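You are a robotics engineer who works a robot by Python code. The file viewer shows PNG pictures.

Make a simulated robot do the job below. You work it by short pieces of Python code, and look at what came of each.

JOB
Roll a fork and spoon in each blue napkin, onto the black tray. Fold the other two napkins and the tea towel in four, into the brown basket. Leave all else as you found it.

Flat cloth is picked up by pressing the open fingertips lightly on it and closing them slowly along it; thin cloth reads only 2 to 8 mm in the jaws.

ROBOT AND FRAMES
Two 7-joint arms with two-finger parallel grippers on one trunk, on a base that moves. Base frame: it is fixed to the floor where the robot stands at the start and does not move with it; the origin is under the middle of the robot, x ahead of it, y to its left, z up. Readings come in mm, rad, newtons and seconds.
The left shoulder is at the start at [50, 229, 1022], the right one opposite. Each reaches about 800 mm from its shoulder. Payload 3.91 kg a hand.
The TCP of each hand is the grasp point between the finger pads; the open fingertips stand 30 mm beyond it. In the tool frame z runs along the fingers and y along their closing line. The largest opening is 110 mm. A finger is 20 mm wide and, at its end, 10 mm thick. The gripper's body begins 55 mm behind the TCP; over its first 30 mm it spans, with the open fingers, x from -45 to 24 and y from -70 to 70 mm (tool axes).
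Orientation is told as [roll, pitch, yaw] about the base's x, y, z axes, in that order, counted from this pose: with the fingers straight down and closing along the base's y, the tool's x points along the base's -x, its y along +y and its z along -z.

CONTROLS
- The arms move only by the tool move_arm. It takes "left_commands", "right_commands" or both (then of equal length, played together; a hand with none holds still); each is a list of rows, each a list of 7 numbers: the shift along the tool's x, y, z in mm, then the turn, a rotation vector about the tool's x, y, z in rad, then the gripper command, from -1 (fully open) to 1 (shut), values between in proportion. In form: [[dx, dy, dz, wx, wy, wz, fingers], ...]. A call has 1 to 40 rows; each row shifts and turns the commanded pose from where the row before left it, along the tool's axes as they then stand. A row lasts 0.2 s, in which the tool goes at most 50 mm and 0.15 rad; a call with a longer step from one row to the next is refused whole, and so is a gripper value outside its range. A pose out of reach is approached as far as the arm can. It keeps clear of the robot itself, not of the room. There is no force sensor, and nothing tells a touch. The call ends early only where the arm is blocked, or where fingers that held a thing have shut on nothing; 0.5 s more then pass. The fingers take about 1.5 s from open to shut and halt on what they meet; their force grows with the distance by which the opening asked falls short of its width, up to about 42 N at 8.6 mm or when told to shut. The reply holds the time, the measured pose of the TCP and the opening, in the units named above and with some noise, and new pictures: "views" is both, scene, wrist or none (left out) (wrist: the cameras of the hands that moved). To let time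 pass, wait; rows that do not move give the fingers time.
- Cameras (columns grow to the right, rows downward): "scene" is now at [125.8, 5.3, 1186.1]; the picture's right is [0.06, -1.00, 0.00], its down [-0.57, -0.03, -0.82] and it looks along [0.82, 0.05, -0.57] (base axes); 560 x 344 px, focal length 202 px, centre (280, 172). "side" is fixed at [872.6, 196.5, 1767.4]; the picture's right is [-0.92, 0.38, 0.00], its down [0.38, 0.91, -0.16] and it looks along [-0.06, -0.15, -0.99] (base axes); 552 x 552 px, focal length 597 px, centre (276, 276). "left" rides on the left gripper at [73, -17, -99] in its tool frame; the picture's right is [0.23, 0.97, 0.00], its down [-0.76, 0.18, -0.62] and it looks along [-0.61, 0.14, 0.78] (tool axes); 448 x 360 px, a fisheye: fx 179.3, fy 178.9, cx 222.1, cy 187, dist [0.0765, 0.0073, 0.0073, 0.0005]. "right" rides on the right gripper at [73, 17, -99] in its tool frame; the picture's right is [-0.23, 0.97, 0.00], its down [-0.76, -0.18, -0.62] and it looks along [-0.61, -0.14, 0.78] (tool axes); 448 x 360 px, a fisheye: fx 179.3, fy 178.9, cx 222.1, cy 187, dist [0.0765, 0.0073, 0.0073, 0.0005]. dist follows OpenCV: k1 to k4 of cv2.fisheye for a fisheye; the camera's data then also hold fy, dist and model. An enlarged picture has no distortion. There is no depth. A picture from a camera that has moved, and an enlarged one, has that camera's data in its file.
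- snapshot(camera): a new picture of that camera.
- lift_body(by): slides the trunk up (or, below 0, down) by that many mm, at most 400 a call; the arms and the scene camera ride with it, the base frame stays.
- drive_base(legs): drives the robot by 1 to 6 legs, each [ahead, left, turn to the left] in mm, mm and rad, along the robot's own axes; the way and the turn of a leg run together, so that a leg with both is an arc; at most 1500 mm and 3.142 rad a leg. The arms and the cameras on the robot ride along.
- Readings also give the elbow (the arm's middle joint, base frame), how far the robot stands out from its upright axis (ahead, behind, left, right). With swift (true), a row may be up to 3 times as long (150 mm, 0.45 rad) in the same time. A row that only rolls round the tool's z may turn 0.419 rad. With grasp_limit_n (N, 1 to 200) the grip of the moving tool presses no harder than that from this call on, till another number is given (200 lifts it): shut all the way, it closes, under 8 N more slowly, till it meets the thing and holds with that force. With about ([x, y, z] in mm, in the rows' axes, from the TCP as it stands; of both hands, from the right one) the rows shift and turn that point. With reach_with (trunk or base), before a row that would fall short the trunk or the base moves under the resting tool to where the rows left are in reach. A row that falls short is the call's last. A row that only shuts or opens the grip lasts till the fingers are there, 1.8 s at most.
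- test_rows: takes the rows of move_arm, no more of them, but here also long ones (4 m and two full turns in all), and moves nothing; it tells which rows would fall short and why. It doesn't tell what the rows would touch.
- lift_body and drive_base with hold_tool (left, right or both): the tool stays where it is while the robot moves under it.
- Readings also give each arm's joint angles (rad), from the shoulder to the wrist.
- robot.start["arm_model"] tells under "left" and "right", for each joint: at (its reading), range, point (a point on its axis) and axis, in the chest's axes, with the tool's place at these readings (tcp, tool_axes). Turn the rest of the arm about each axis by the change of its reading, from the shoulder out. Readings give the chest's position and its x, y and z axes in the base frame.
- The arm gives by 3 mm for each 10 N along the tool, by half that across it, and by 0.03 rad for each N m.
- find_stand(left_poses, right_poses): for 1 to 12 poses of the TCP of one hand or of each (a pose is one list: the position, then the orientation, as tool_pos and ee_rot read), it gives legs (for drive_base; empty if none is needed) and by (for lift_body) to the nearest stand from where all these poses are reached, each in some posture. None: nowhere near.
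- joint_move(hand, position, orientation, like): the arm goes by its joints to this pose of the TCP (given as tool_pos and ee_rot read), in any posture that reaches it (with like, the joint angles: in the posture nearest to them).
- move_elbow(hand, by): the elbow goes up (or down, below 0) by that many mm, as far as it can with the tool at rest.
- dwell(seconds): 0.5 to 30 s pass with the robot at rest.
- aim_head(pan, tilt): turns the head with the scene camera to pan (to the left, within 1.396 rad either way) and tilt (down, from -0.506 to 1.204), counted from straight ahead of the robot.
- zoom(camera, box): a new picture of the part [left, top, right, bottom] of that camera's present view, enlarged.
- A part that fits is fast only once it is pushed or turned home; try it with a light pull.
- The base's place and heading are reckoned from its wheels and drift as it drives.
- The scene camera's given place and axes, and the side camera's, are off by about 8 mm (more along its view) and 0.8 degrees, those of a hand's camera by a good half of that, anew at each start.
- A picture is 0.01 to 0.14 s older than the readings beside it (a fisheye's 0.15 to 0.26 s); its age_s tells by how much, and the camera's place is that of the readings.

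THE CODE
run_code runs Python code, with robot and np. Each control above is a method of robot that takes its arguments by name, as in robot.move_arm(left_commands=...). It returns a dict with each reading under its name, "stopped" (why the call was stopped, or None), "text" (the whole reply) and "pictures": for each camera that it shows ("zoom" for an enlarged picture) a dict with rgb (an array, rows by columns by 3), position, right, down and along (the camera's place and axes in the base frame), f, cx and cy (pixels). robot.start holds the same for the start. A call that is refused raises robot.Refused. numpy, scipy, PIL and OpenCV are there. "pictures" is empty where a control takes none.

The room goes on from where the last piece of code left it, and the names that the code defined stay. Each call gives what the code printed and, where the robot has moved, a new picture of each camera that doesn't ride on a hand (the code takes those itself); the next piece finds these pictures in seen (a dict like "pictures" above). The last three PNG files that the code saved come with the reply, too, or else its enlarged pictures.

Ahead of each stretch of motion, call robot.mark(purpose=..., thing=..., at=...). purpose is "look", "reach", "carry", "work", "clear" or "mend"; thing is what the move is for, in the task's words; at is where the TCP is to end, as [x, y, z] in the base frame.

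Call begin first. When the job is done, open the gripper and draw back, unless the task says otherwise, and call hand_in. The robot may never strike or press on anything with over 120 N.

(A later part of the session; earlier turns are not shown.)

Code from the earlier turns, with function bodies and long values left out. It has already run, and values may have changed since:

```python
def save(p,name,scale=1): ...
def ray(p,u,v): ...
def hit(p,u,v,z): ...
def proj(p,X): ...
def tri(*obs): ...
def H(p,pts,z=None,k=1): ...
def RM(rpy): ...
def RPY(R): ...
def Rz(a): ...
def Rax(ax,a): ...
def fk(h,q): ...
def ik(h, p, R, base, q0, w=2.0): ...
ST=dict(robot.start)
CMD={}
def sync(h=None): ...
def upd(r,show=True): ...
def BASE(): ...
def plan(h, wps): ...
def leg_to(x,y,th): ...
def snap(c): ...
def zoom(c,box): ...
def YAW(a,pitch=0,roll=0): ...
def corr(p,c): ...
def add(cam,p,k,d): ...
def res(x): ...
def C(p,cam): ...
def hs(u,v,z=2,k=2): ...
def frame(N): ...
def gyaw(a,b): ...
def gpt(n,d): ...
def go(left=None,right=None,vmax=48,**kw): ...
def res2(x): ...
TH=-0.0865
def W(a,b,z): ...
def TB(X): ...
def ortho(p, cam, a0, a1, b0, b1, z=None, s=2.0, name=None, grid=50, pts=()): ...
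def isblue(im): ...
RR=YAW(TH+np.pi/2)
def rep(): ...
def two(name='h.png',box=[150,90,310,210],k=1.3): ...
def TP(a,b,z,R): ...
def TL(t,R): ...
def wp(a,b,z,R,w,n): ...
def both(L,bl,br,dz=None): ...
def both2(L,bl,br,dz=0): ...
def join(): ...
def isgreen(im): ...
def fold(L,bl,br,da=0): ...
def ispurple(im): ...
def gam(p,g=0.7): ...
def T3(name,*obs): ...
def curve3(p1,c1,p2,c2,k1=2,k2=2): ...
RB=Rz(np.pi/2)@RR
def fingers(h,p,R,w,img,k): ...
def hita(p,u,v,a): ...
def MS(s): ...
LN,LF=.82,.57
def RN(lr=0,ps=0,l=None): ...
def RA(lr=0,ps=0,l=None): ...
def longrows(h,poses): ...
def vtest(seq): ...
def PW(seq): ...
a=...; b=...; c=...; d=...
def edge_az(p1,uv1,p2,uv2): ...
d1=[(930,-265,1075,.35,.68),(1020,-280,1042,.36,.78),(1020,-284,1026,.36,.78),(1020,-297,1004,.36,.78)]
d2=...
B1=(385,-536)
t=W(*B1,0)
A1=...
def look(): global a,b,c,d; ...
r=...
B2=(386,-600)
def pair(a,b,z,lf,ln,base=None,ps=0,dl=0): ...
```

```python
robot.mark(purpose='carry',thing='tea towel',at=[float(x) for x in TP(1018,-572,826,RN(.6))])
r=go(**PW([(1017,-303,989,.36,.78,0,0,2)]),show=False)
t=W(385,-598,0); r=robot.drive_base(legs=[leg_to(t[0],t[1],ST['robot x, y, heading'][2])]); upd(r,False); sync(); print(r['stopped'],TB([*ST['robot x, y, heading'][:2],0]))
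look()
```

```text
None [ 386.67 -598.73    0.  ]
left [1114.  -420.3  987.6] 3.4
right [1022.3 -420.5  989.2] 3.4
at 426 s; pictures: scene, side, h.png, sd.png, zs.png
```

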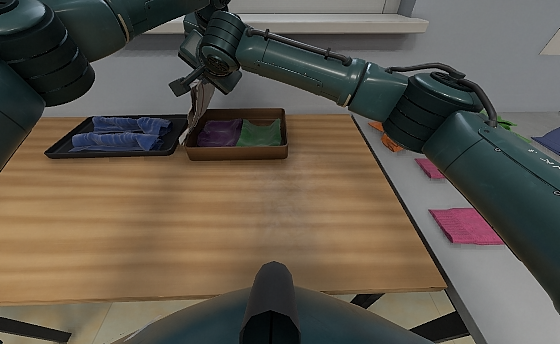

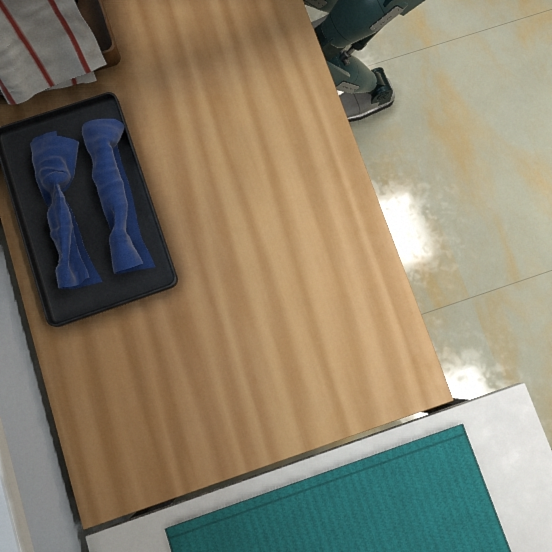

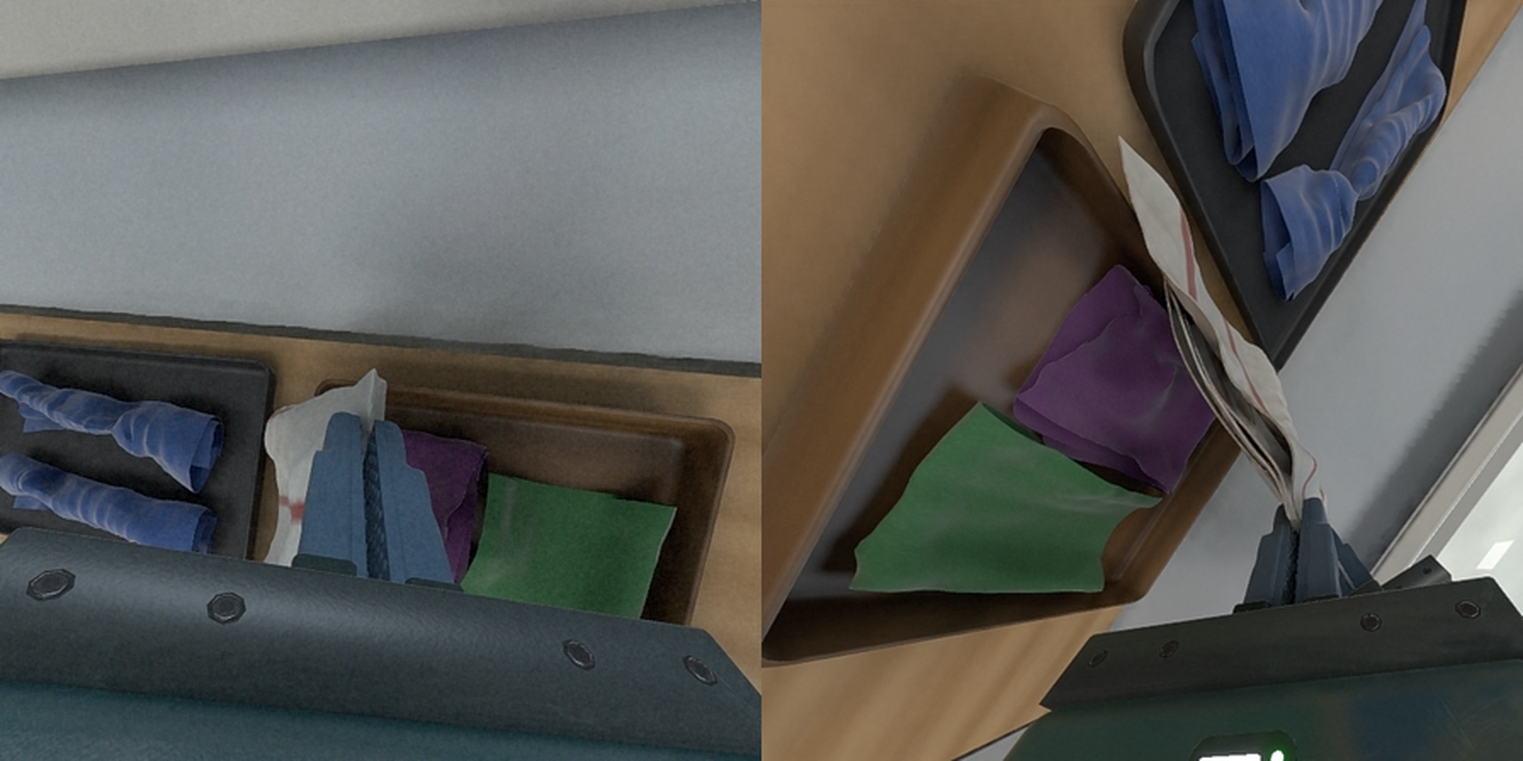

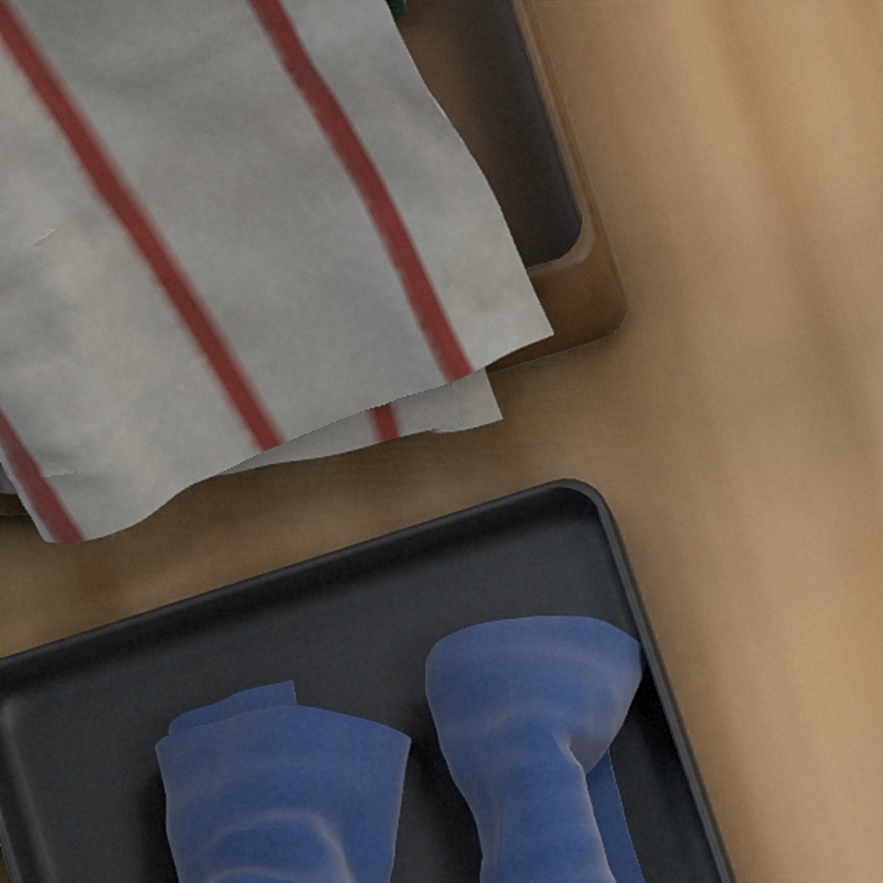

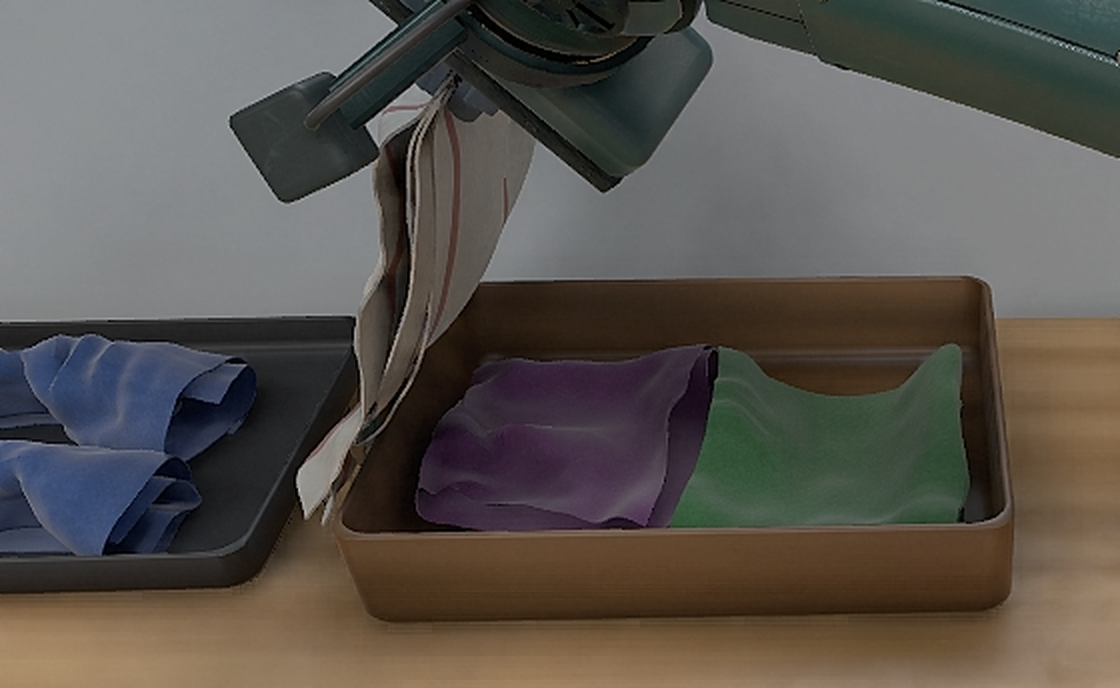

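```python
r=go(**PW([(1021,-470,957,.3,.73,0,0,4),(1020,-518,908,.25,.67,0,0,4),(1019,-548,862,.2,.62,0,0,4)]),show=False)
look()
```

```text
left [1110.4 -548.6  860. ] 3.4
right [1018.7 -548.5  862.2] 3.4
at 429 s; pictures: scene, side, h.png, sd.png, zs.png
```

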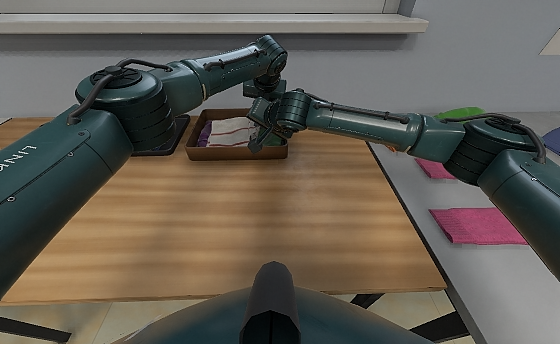

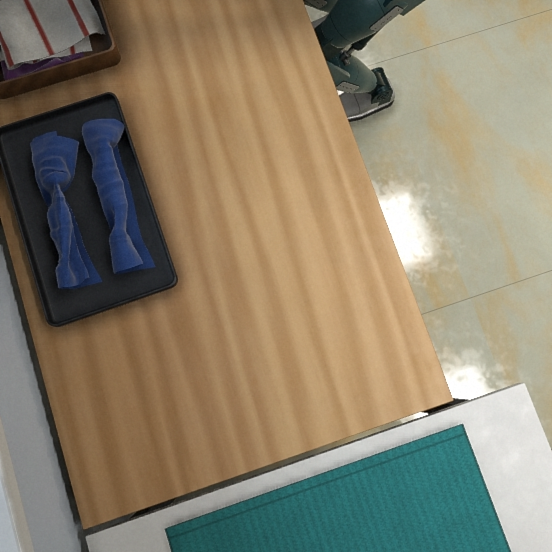

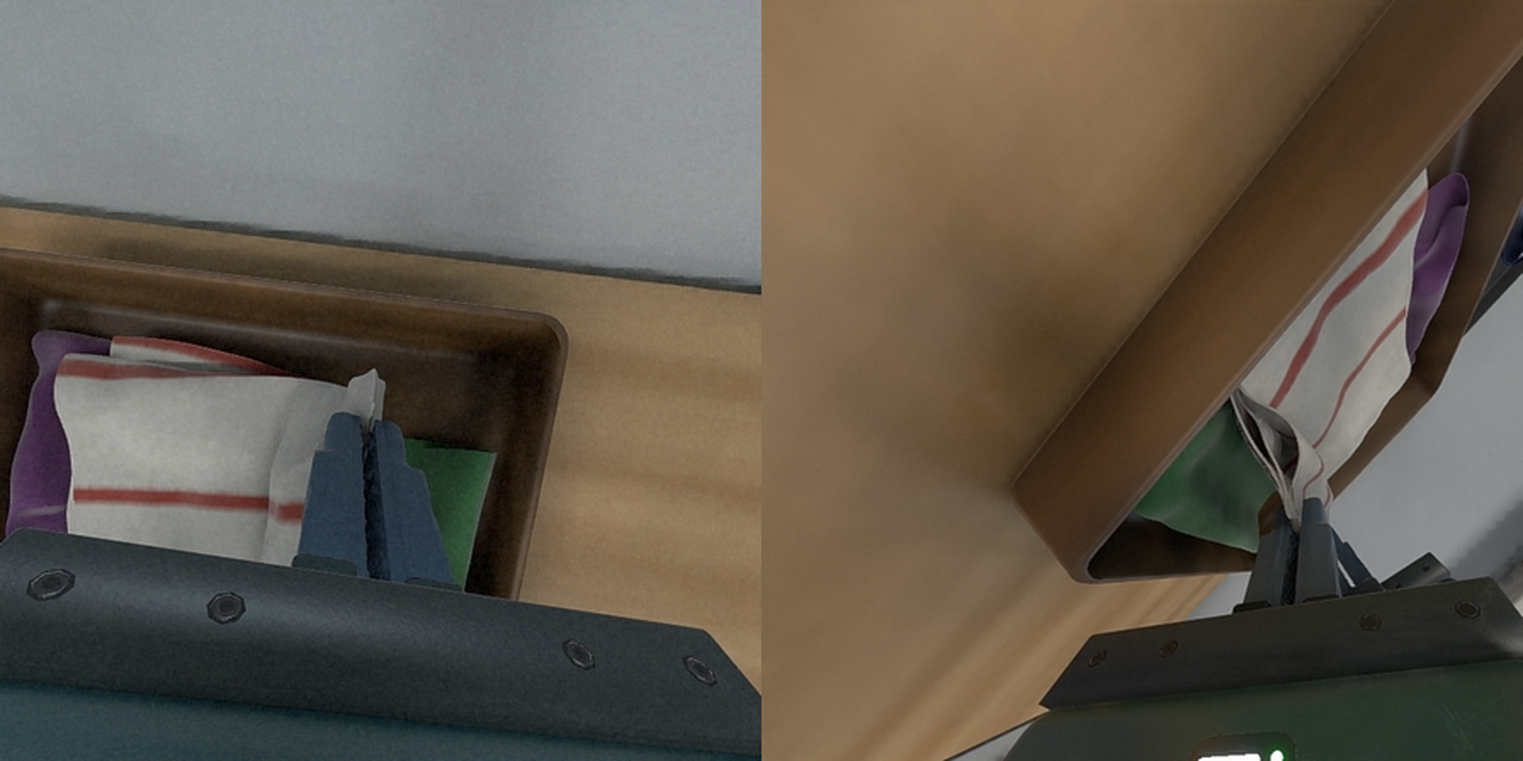

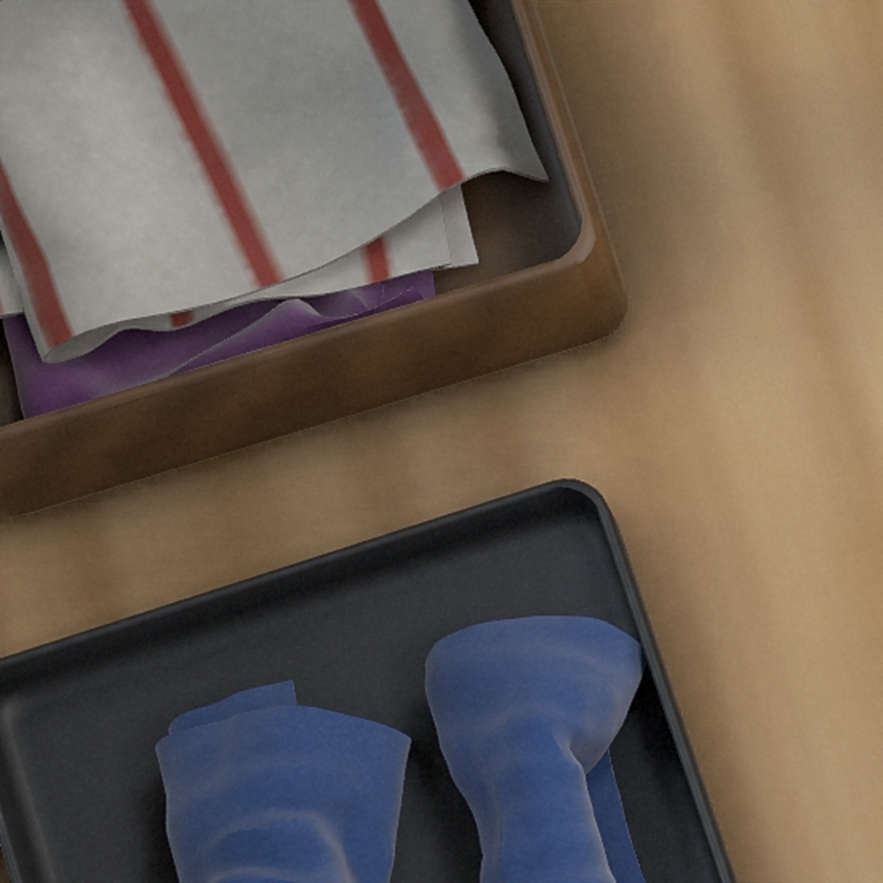

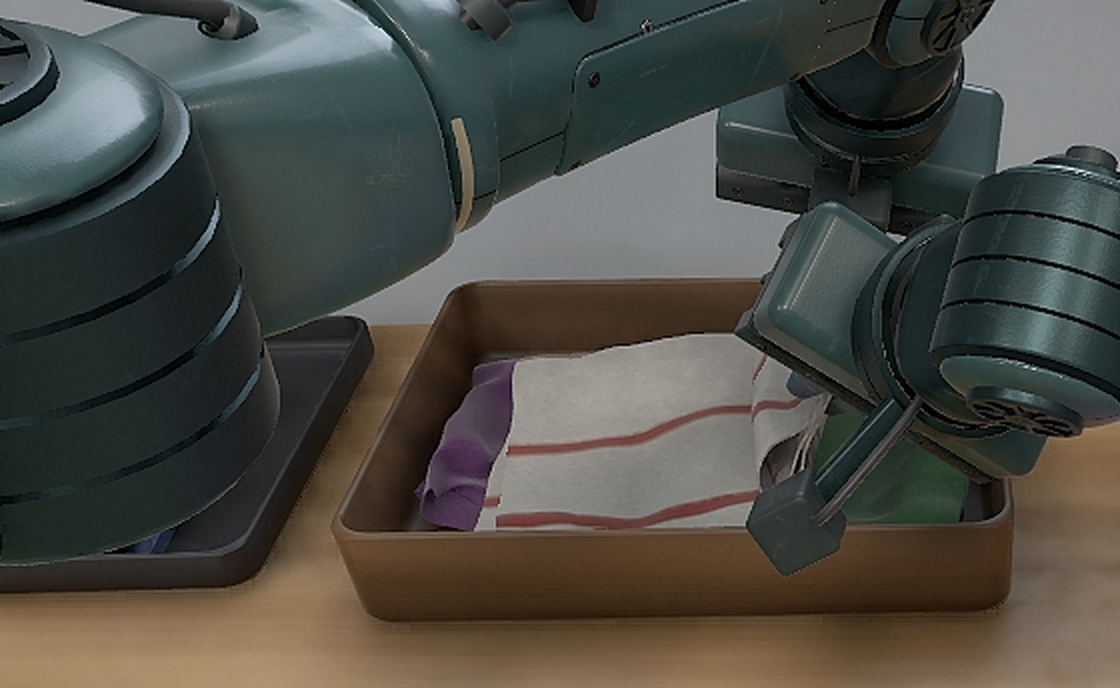

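```python
def rimclear(tip,R,w,h):
    # distance of gripper body/finger sample points from the basket's rim line (z=835)
    p=TP(*tip,R);pts=[]
    for x in np.linspace(-24,24,5):
        for y in np.linspace(-70,70,15): pts.append((x,y,-55))
    for z in np.linspace(-55,30,12):
        for x in(-10,10):
            for s in(-1,1): pts.append((x,s*(w/2+(10 if z>12 else 16)),z))
    cy=-17 if h=='left' else 17
    for x in(60,100):
        for y in(-18,18):
            for z in(-80,-118): pts.append((x,cy+y,z))
    P=np.array([TB(p+R@np.array(q)) for q in pts])
    c=np.array([[947,-346],[951,-624],[1168,-620],[1163,-341],[947,-346]],float)
    rim=np.concatenate([np.linspace(c[i],c[i+1],80) for i in range(4)])
    dxy=np.linalg.norm(P[:,None,:2]-rim[None],axis=2).min(1);dd=np.hypot(np.maximum(dxy-3,0),np.maximum(P[:,2]-835,0));i=dd.argmin()
    return round(dd[i],1),np.round(P[i]),np.round(pts[i]),round(P[:,2].min(),1)
for ln in(.6,.45,.35):
    for tip,w in(((1019,-578,826),0),((1019,-580,828),18),((1019,-596,838),22)):
        print(ln,tip,rimclear(tip,RN(ln),w,'right'))
print(rimclear((1111,-578,824),RA(.15),18,'left'),rimclear((1111,-596,836),RA(.1),22,'left'))
L26=C(a,'left');print([np.round(TB(hit(L26,u/1.7,v/1.7,808))) for u,v in((62,358),(112,338),(495,452),(400,438))])
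```

```text
0.6 (1019, -578, 826) (np.float64(10.7), array([ 940., -626.,  842.]), array([ 24., -30., -55.]), np.float64(814.3))
0.6 (1019, -580, 828) (np.float64(4.1), array([1003., -617.,  837.]), array([-10., -25.,  -1.]), np.float64(811.2))
0.6 (1019, -596, 838) (np.float64(0.0), array([ 990., -626.,  834.]), array([ 10., -27.,  -1.]), np.float64(820.1))
0.45 (1019, -578, 826) (np.float64(14.1), array([ 940., -632.,  845.]), array([ 24., -40., -55.]), np.float64(815.1))
0.45 (1019, -580, 828) (np.float64(7.9), array([1009., -613.,  838.]), array([-10., -25.,   7.]), np.float64(813.2))
0.45 (1019, -596, 838) (np.float64(0.0), array([ 995., -624.,  834.]), array([ 10., -27.,   7.]), np.float64(822.3))
0.35 (1019, -578, 826) (np.float64(17.6), array([ 940., -629.,  850.]), array([ 24., -40., -55.]), np.float64(815.7))
0.35 (1019, -580, 828) (np.float64(10.5), array([1009., -611.,  841.]), array([-10., -25.,   7.]), np.float64(814.6))
0.35 (1019, -596, 838) (np.float64(1.7), array([ 995., -624.,  837.]), array([ 10., -27.,   7.]), np.float64(823.9))
(np.float64(13.6), array([1090., -605.,  834.]), array([-10.,  25.,   7.]), np.float64(815.8)) (np.float64(1.4), array([1098., -617.,  835.]), array([-10.,  21.,  22.]), np.float64(828.5))
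[array([1130., -379.,  808.]), array([1145., -406.,  808.]), array([1121., -610.,  808.]), array([1120., -563.,  808.])]
at 429 s; pictures: none, as the robot has not moved
```

```python
A1=PW([(1019,-568,838,.2,.55,0,0,3),(1019,-577,825,.2,.52,0,0,2),(1019,-577,827,.2,.52,0,16,3)])
A2=PW([(1016,-586,848,.15,.5,0,18,3),(1005,-588,890,.1,.48,0,24,3)])
for ln,tip,w in((.52,(1019,-577,827),16),(.5,(1016,-586,848),18)): print(rimclear(tip,RN(ln),w,'right'))
r=go(left=A1['left']+A2['left'],right=A1['right']+A2['right'],test=True)
if 'every row is in reach' in r['text']:
    r=go(**A1,show=False)
    robot.mark(purpose='clear',thing='tea towel',at=[float(x) for x in TP(1005,-588,890,RN(.48))])
    r=go(**A2,show=False)
    for h in('left','right'): print(h,np.round(TB(np.array(ST[h+'_tool_pos'])+30*CMD[h][1][:,2]),1),ST[h+'_grip_width'])
    a=zoom('left',[60,80,290,250]); b=zoom('right',[160,40,400,240])
    save({'rgb':np.hstack([gam(a,.8)['rgb'],gam(b,.8)['rgb']])},'h.png',1.7)
    c=zoom('side',[0,0,130,130]);save(gam(c,.8),'sd.png',1.6)
    d=zoom('scene',[178,95,298,170]);save(gam(d,.8),'zs.png',2)
```

```text
(np.float64(9.4), array([1003., -612.,  840.]), array([-10., -24.,  -1.]), np.float64(811.7))
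(np.float64(11.8), array([ 992., -612.,  843.]), array([ 10., -25.,   7.]), np.float64(832.5))
left_commands 14 max step 17.3 0.017
right_commands 14 max step 17.3 0.023
every row is in reach
left [1096.9 -588.4  887.9] 24.1
right [1004.3 -588.5  890. ] 25.2
at 438 s; pictures: scene, side, h.png, sd.png, zs.png
```

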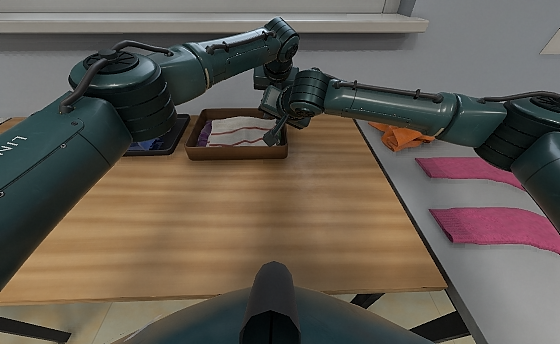

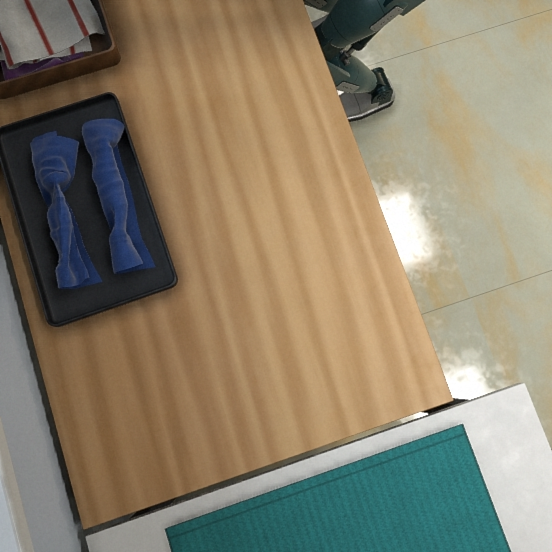

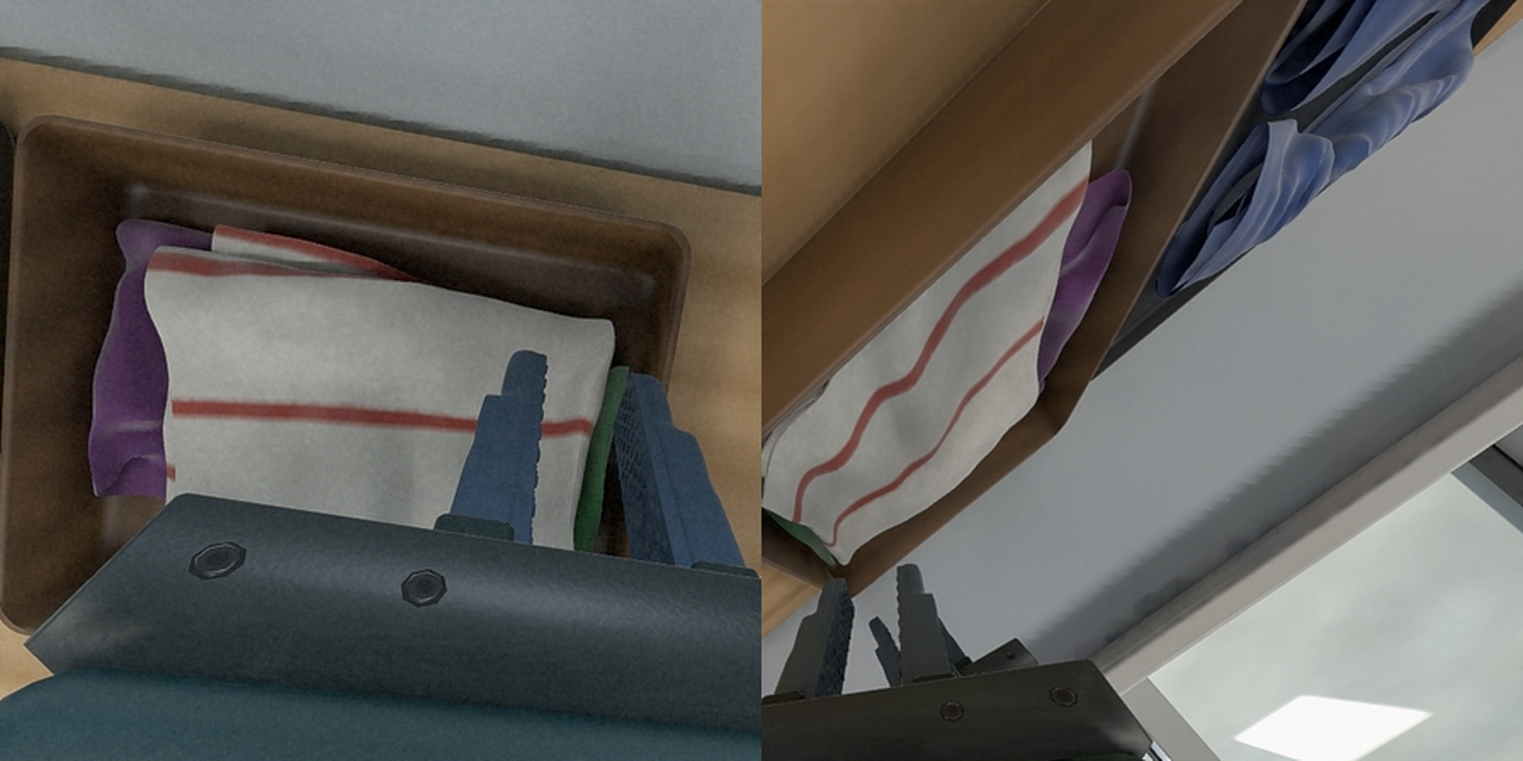

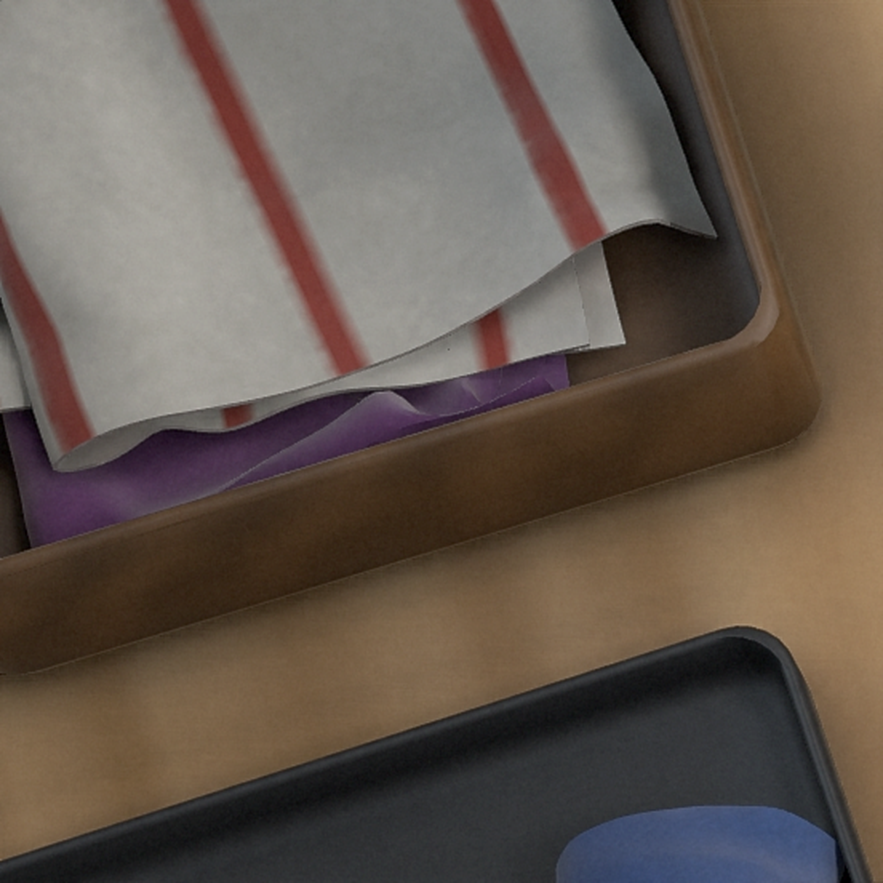

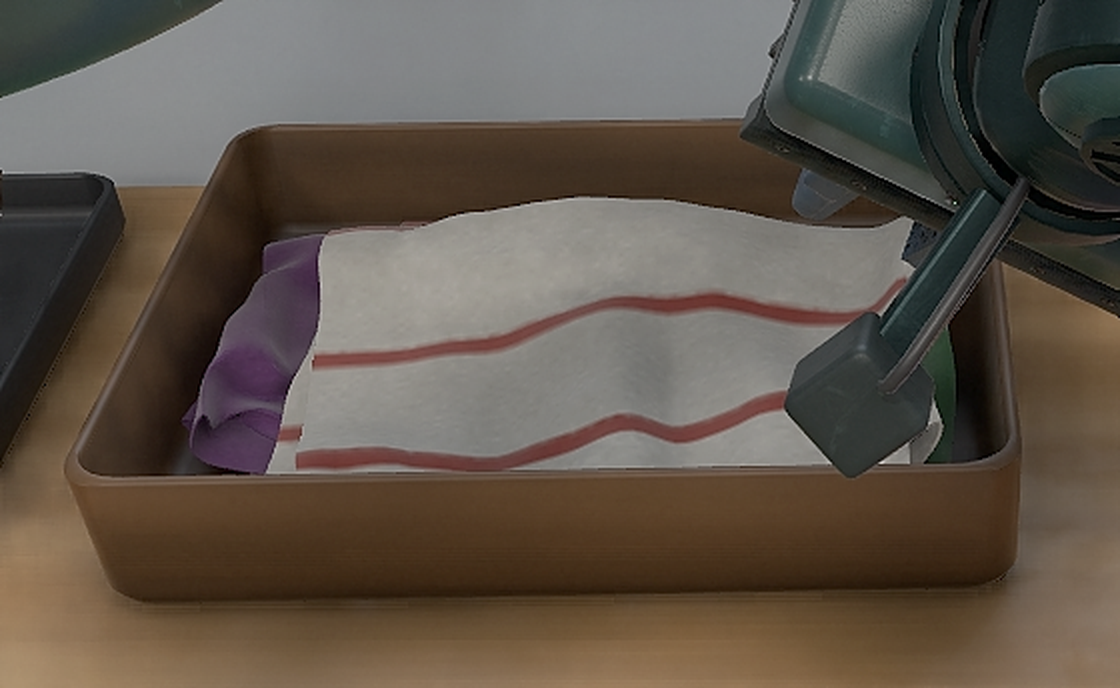

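```python
robot.mark(purpose='clear',thing='tea towel',at=[float(x) for x in TP(780,-800,915,TL(.2,RR))])
Rv=TL(.1,RB)
A1=dict(left=[wp(1070,-540,905,RA(.05,0,.45),30,3),wp(1010,-450,900,RA(0,0,.25),38,4),wp(978,-412,885,Rv,40,4)],
        right=[wp(965,-640,915,Rz(.15)@RN(.35,0,.7),30,3),wp(870,-730,920,Rz(.7)@RN(.15,0,.4),40,4),wp(780,-800,915,TL(.2,RR),50,4)])
r=go(**A1,test=True)
if 'every row is in reach' in r['text']:
    r=go(**A1)
    a=zoom('left',[130,20,400,230]); save(gam(a,.75),'zl.png',2.2)
    ortho(a,'left',930,1180,-640,-330,z=808,s=3.4,name='o.png',grid=20)
    d=zoom('scene',[178,95,298,170]);save(gam(d,.8),'zs.png',2)
```

```text
left_commands 15 max step 24.6 0.043
right_commands 15 max step 26.6 0.143
every row is in reach
t 441.2 stopped None base [333.5, -630.2, -0.086] chest z 1025.2
  left [935.3, -494.9, 914.4] [0.0, 0.101, 3.056] w 38.4 err [-0.47 -0.21 -0.45] elbow [691.0, -298.9, 1062.9] q [ 1.7   0.51 -1.54  1.2   1.58 -1.62 -2.45]
  right [701.6, -864.1, 944.5] [-0.197, -0.002, 1.485] w 50.0 err [-0.43 -0.22  0.1 ] elbow [527.8, -1123.1, 1074.1] q [ 1.82  0.97 -1.47  2.17  1.68 -1.67 -0.36]
at 441 s; pictures: scene, side, zl.png, o.png, zs.png
```

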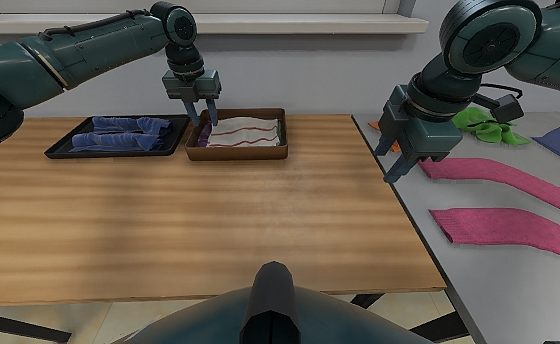

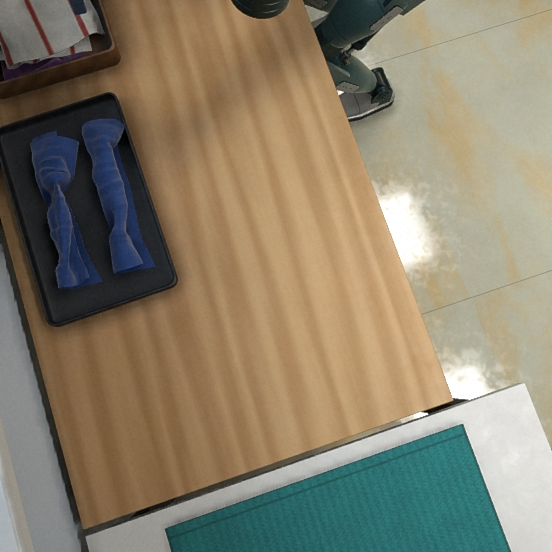

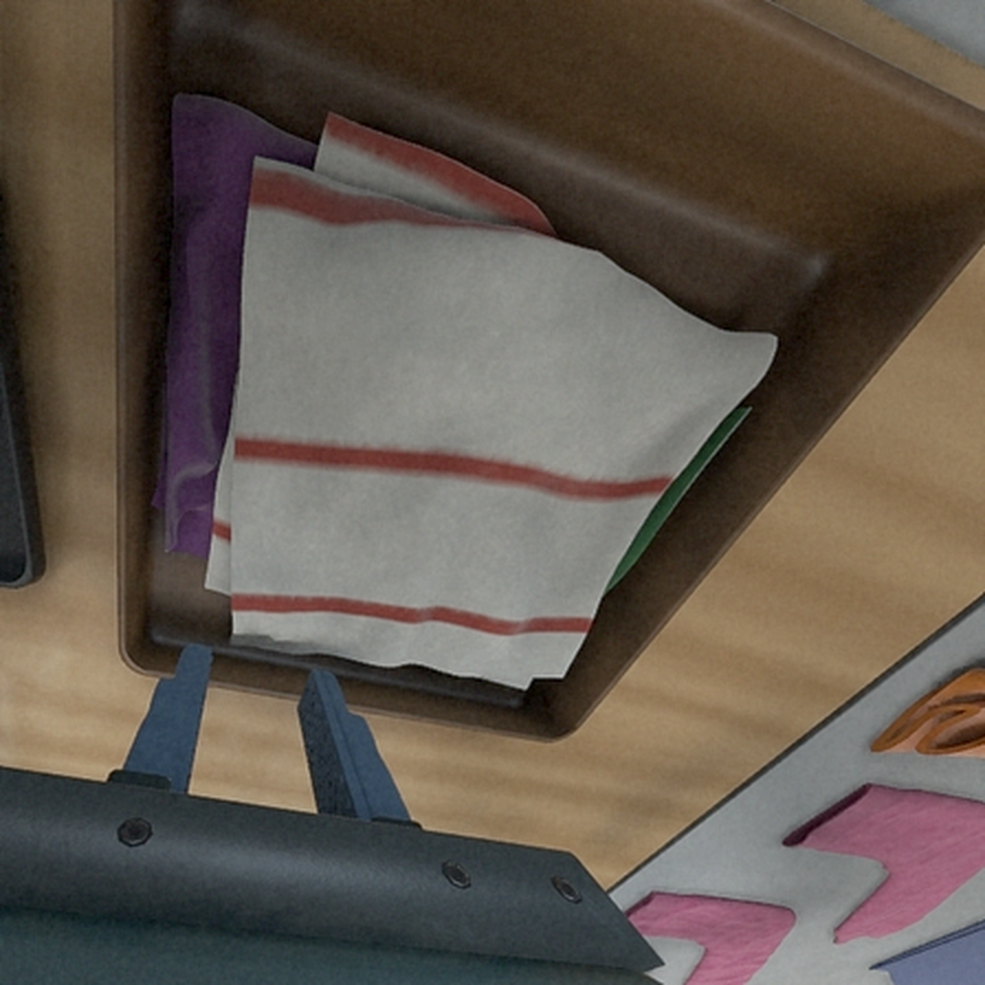

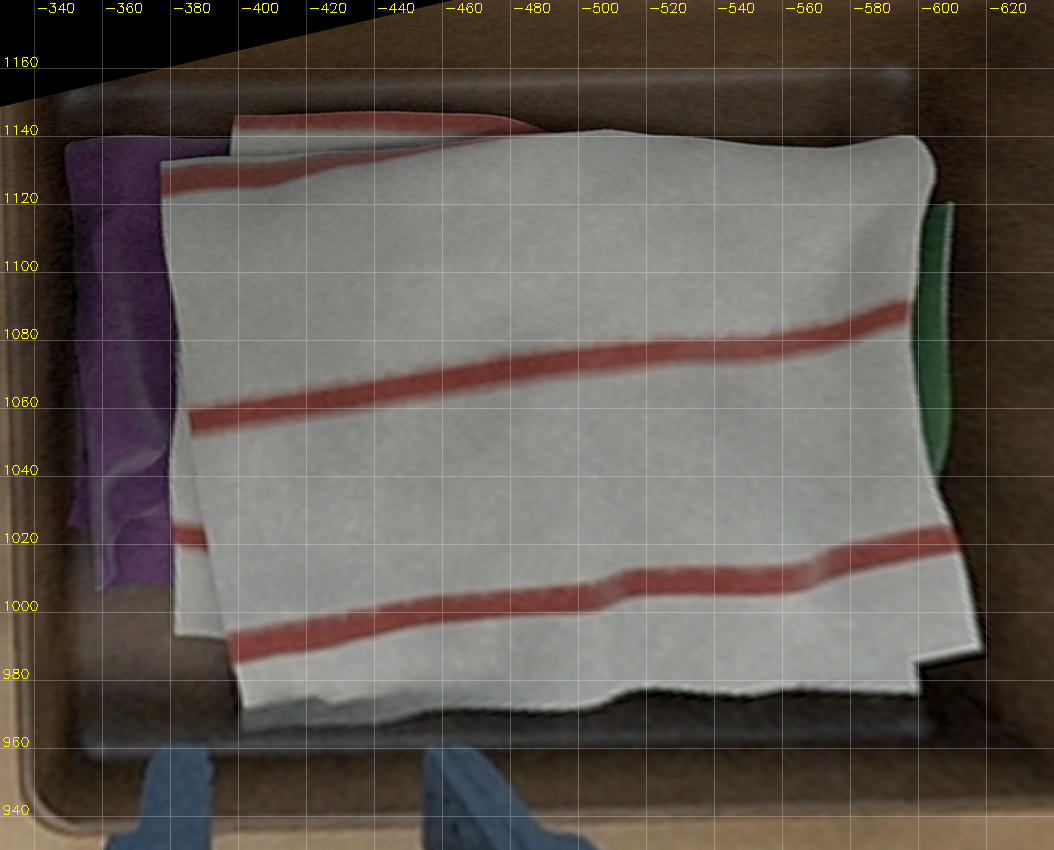

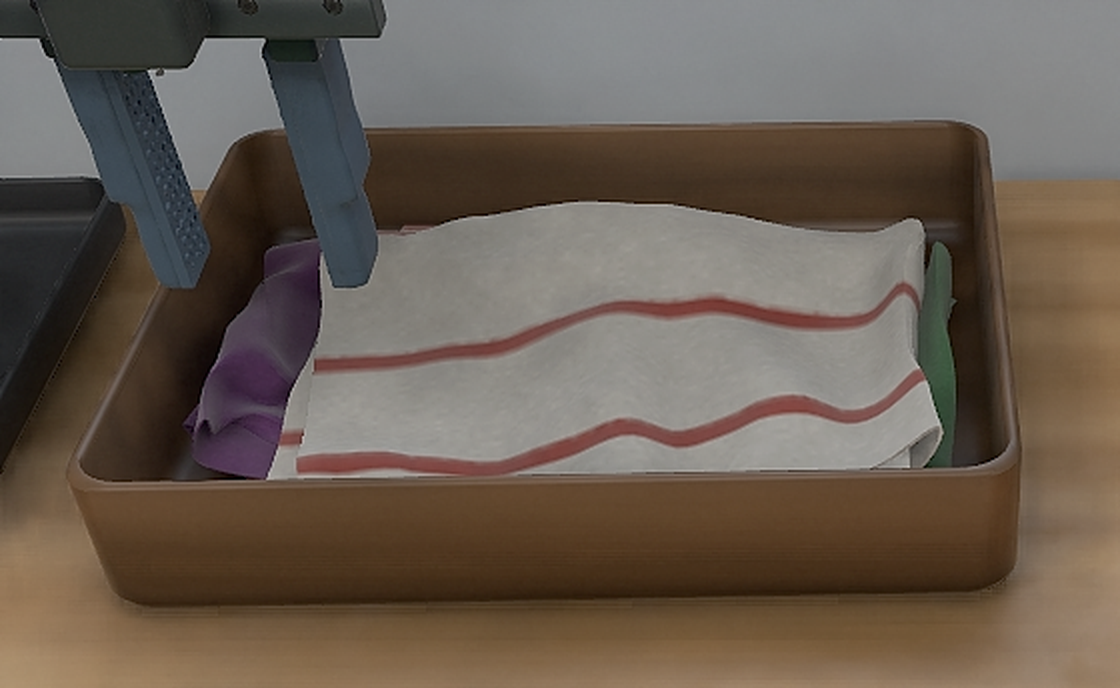

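```python
Rv=TL(.06,RB)
print(rimclear((976,-414,787),Rv,0,'left'))
robot.mark(purpose='mend',thing='tea towel',at=[float(x) for x in TP(994,-394,789,Rv)])
r=go(left=[wp(977,-414,835,Rv,10,3),wp(976,-414,800,Rv,0,3),wp(976,-414,787,Rv,0,3)])
a=zoom('left',[130,70,330,240]); save(gam(a,.65),'zl.png',2)
c=zoom('side',[20,0,130,110]);save(gam(c,.75),'sd.png',1.5)
```

```text
(np.float64(12.0), array([ 963., -430.,  833.]), array([-10.,  16., -16.]), np.float64(786.4))
t 443.3 stopped None base [333.5, -630.2, -0.086] chest z 1025.6
  left [934.3, -497.6, 818.3] [0.0, 0.061, 3.056] w 0.0 err [-0.49 -0.98  1.35] elbow [694.2, -302.0, 1020.2] q [ 1.55  0.5  -1.6   1.18  1.53 -1.48 -2.45]
  right [701.4, -864.1, 944.6] [-0.199, -0.002, 1.483] w 50.0 err [-0.63 -0.22  0.2 ] elbow [528.2, -1122.9, 1075.1] q [ 1.82  0.97 -1.47  2.17  1.68 -1.67 -0.35]
at 443 s; pictures: scene, side, zl.png, sd.png
```

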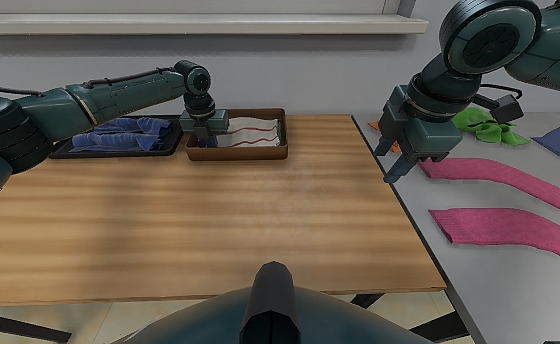

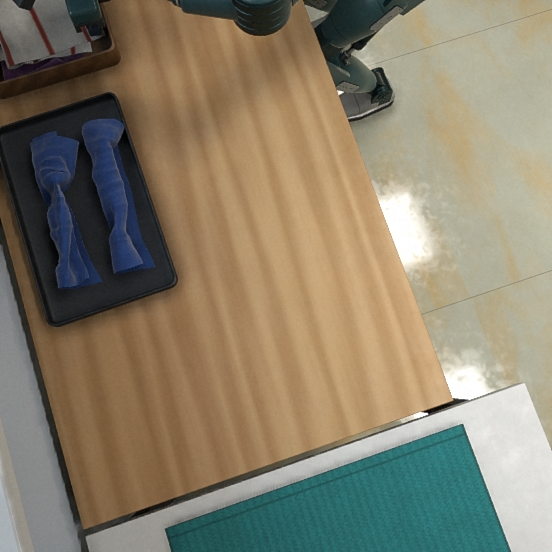

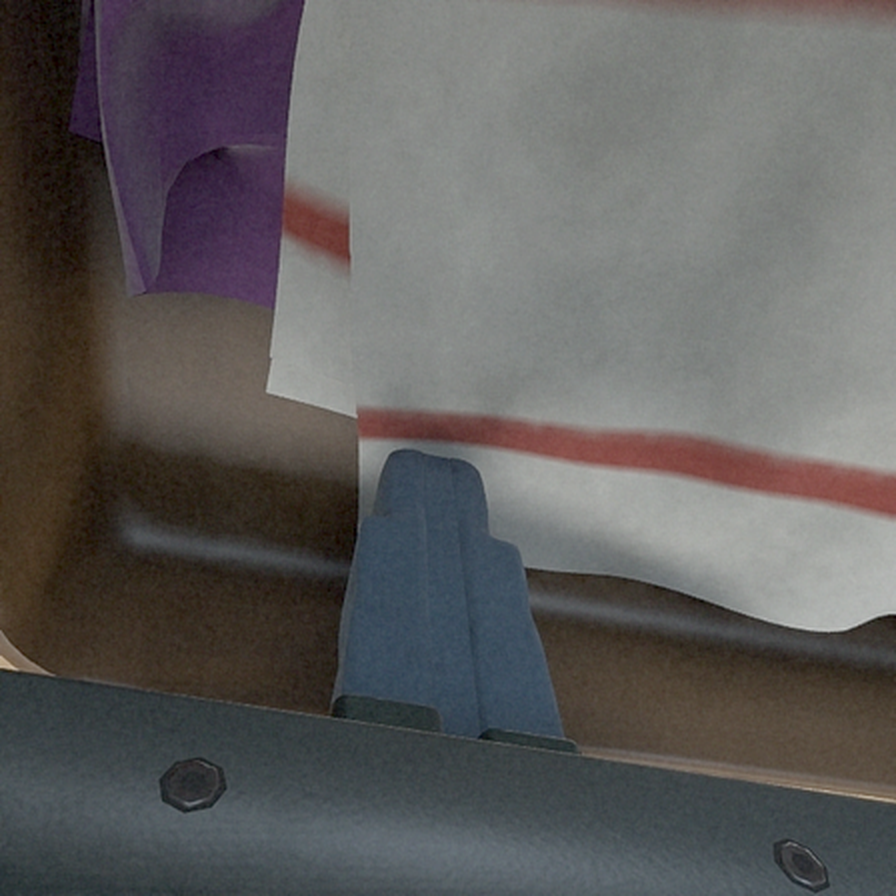

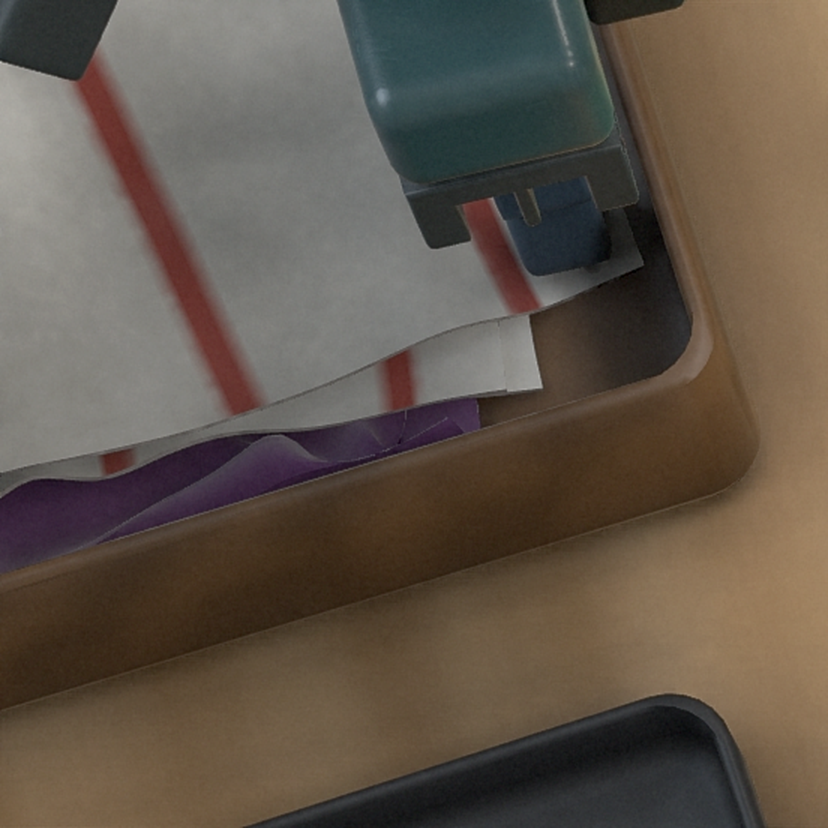

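```python
r=go(left=[wp(983,-402,786.5,Rv,0,4),wp(993,-393,786.5,Rv,0,4)])
a=zoom('left',[130,20,360,240]); save(gam(a,.65),'zl.png',2)
c=zoom('side',[0,0,130,110]);save(gam(c,.75),'sd.png',1.5)
d=zoom('scene',[178,95,298,170]);save(gam(d,.8),'zs.png',2)
```

```text
t 445.2 stopped None base [333.4, -630.2, -0.086] chest z 1025.4
  left [951.8, -479.1, 818.6] [0.004, 0.059, 3.053] w 0.0 err [-1.74 -1.94  2.15] elbow [695.1, -304.9, 1018.1] q [ 1.55  0.49 -1.58  1.08  1.53 -1.48 -2.55]
  right [701.1, -864.5, 944.6] [-0.199, -0.004, 1.483] w 50.0 err [-0.93 -0.62  0.2 ] elbow [528.0, -1122.9, 1074.0] q [ 1.82  0.97 -1.47  2.18  1.68 -1.67 -0.35]
at 445 s; pictures: scene, side, zl.png, sd.png, zs.png
```

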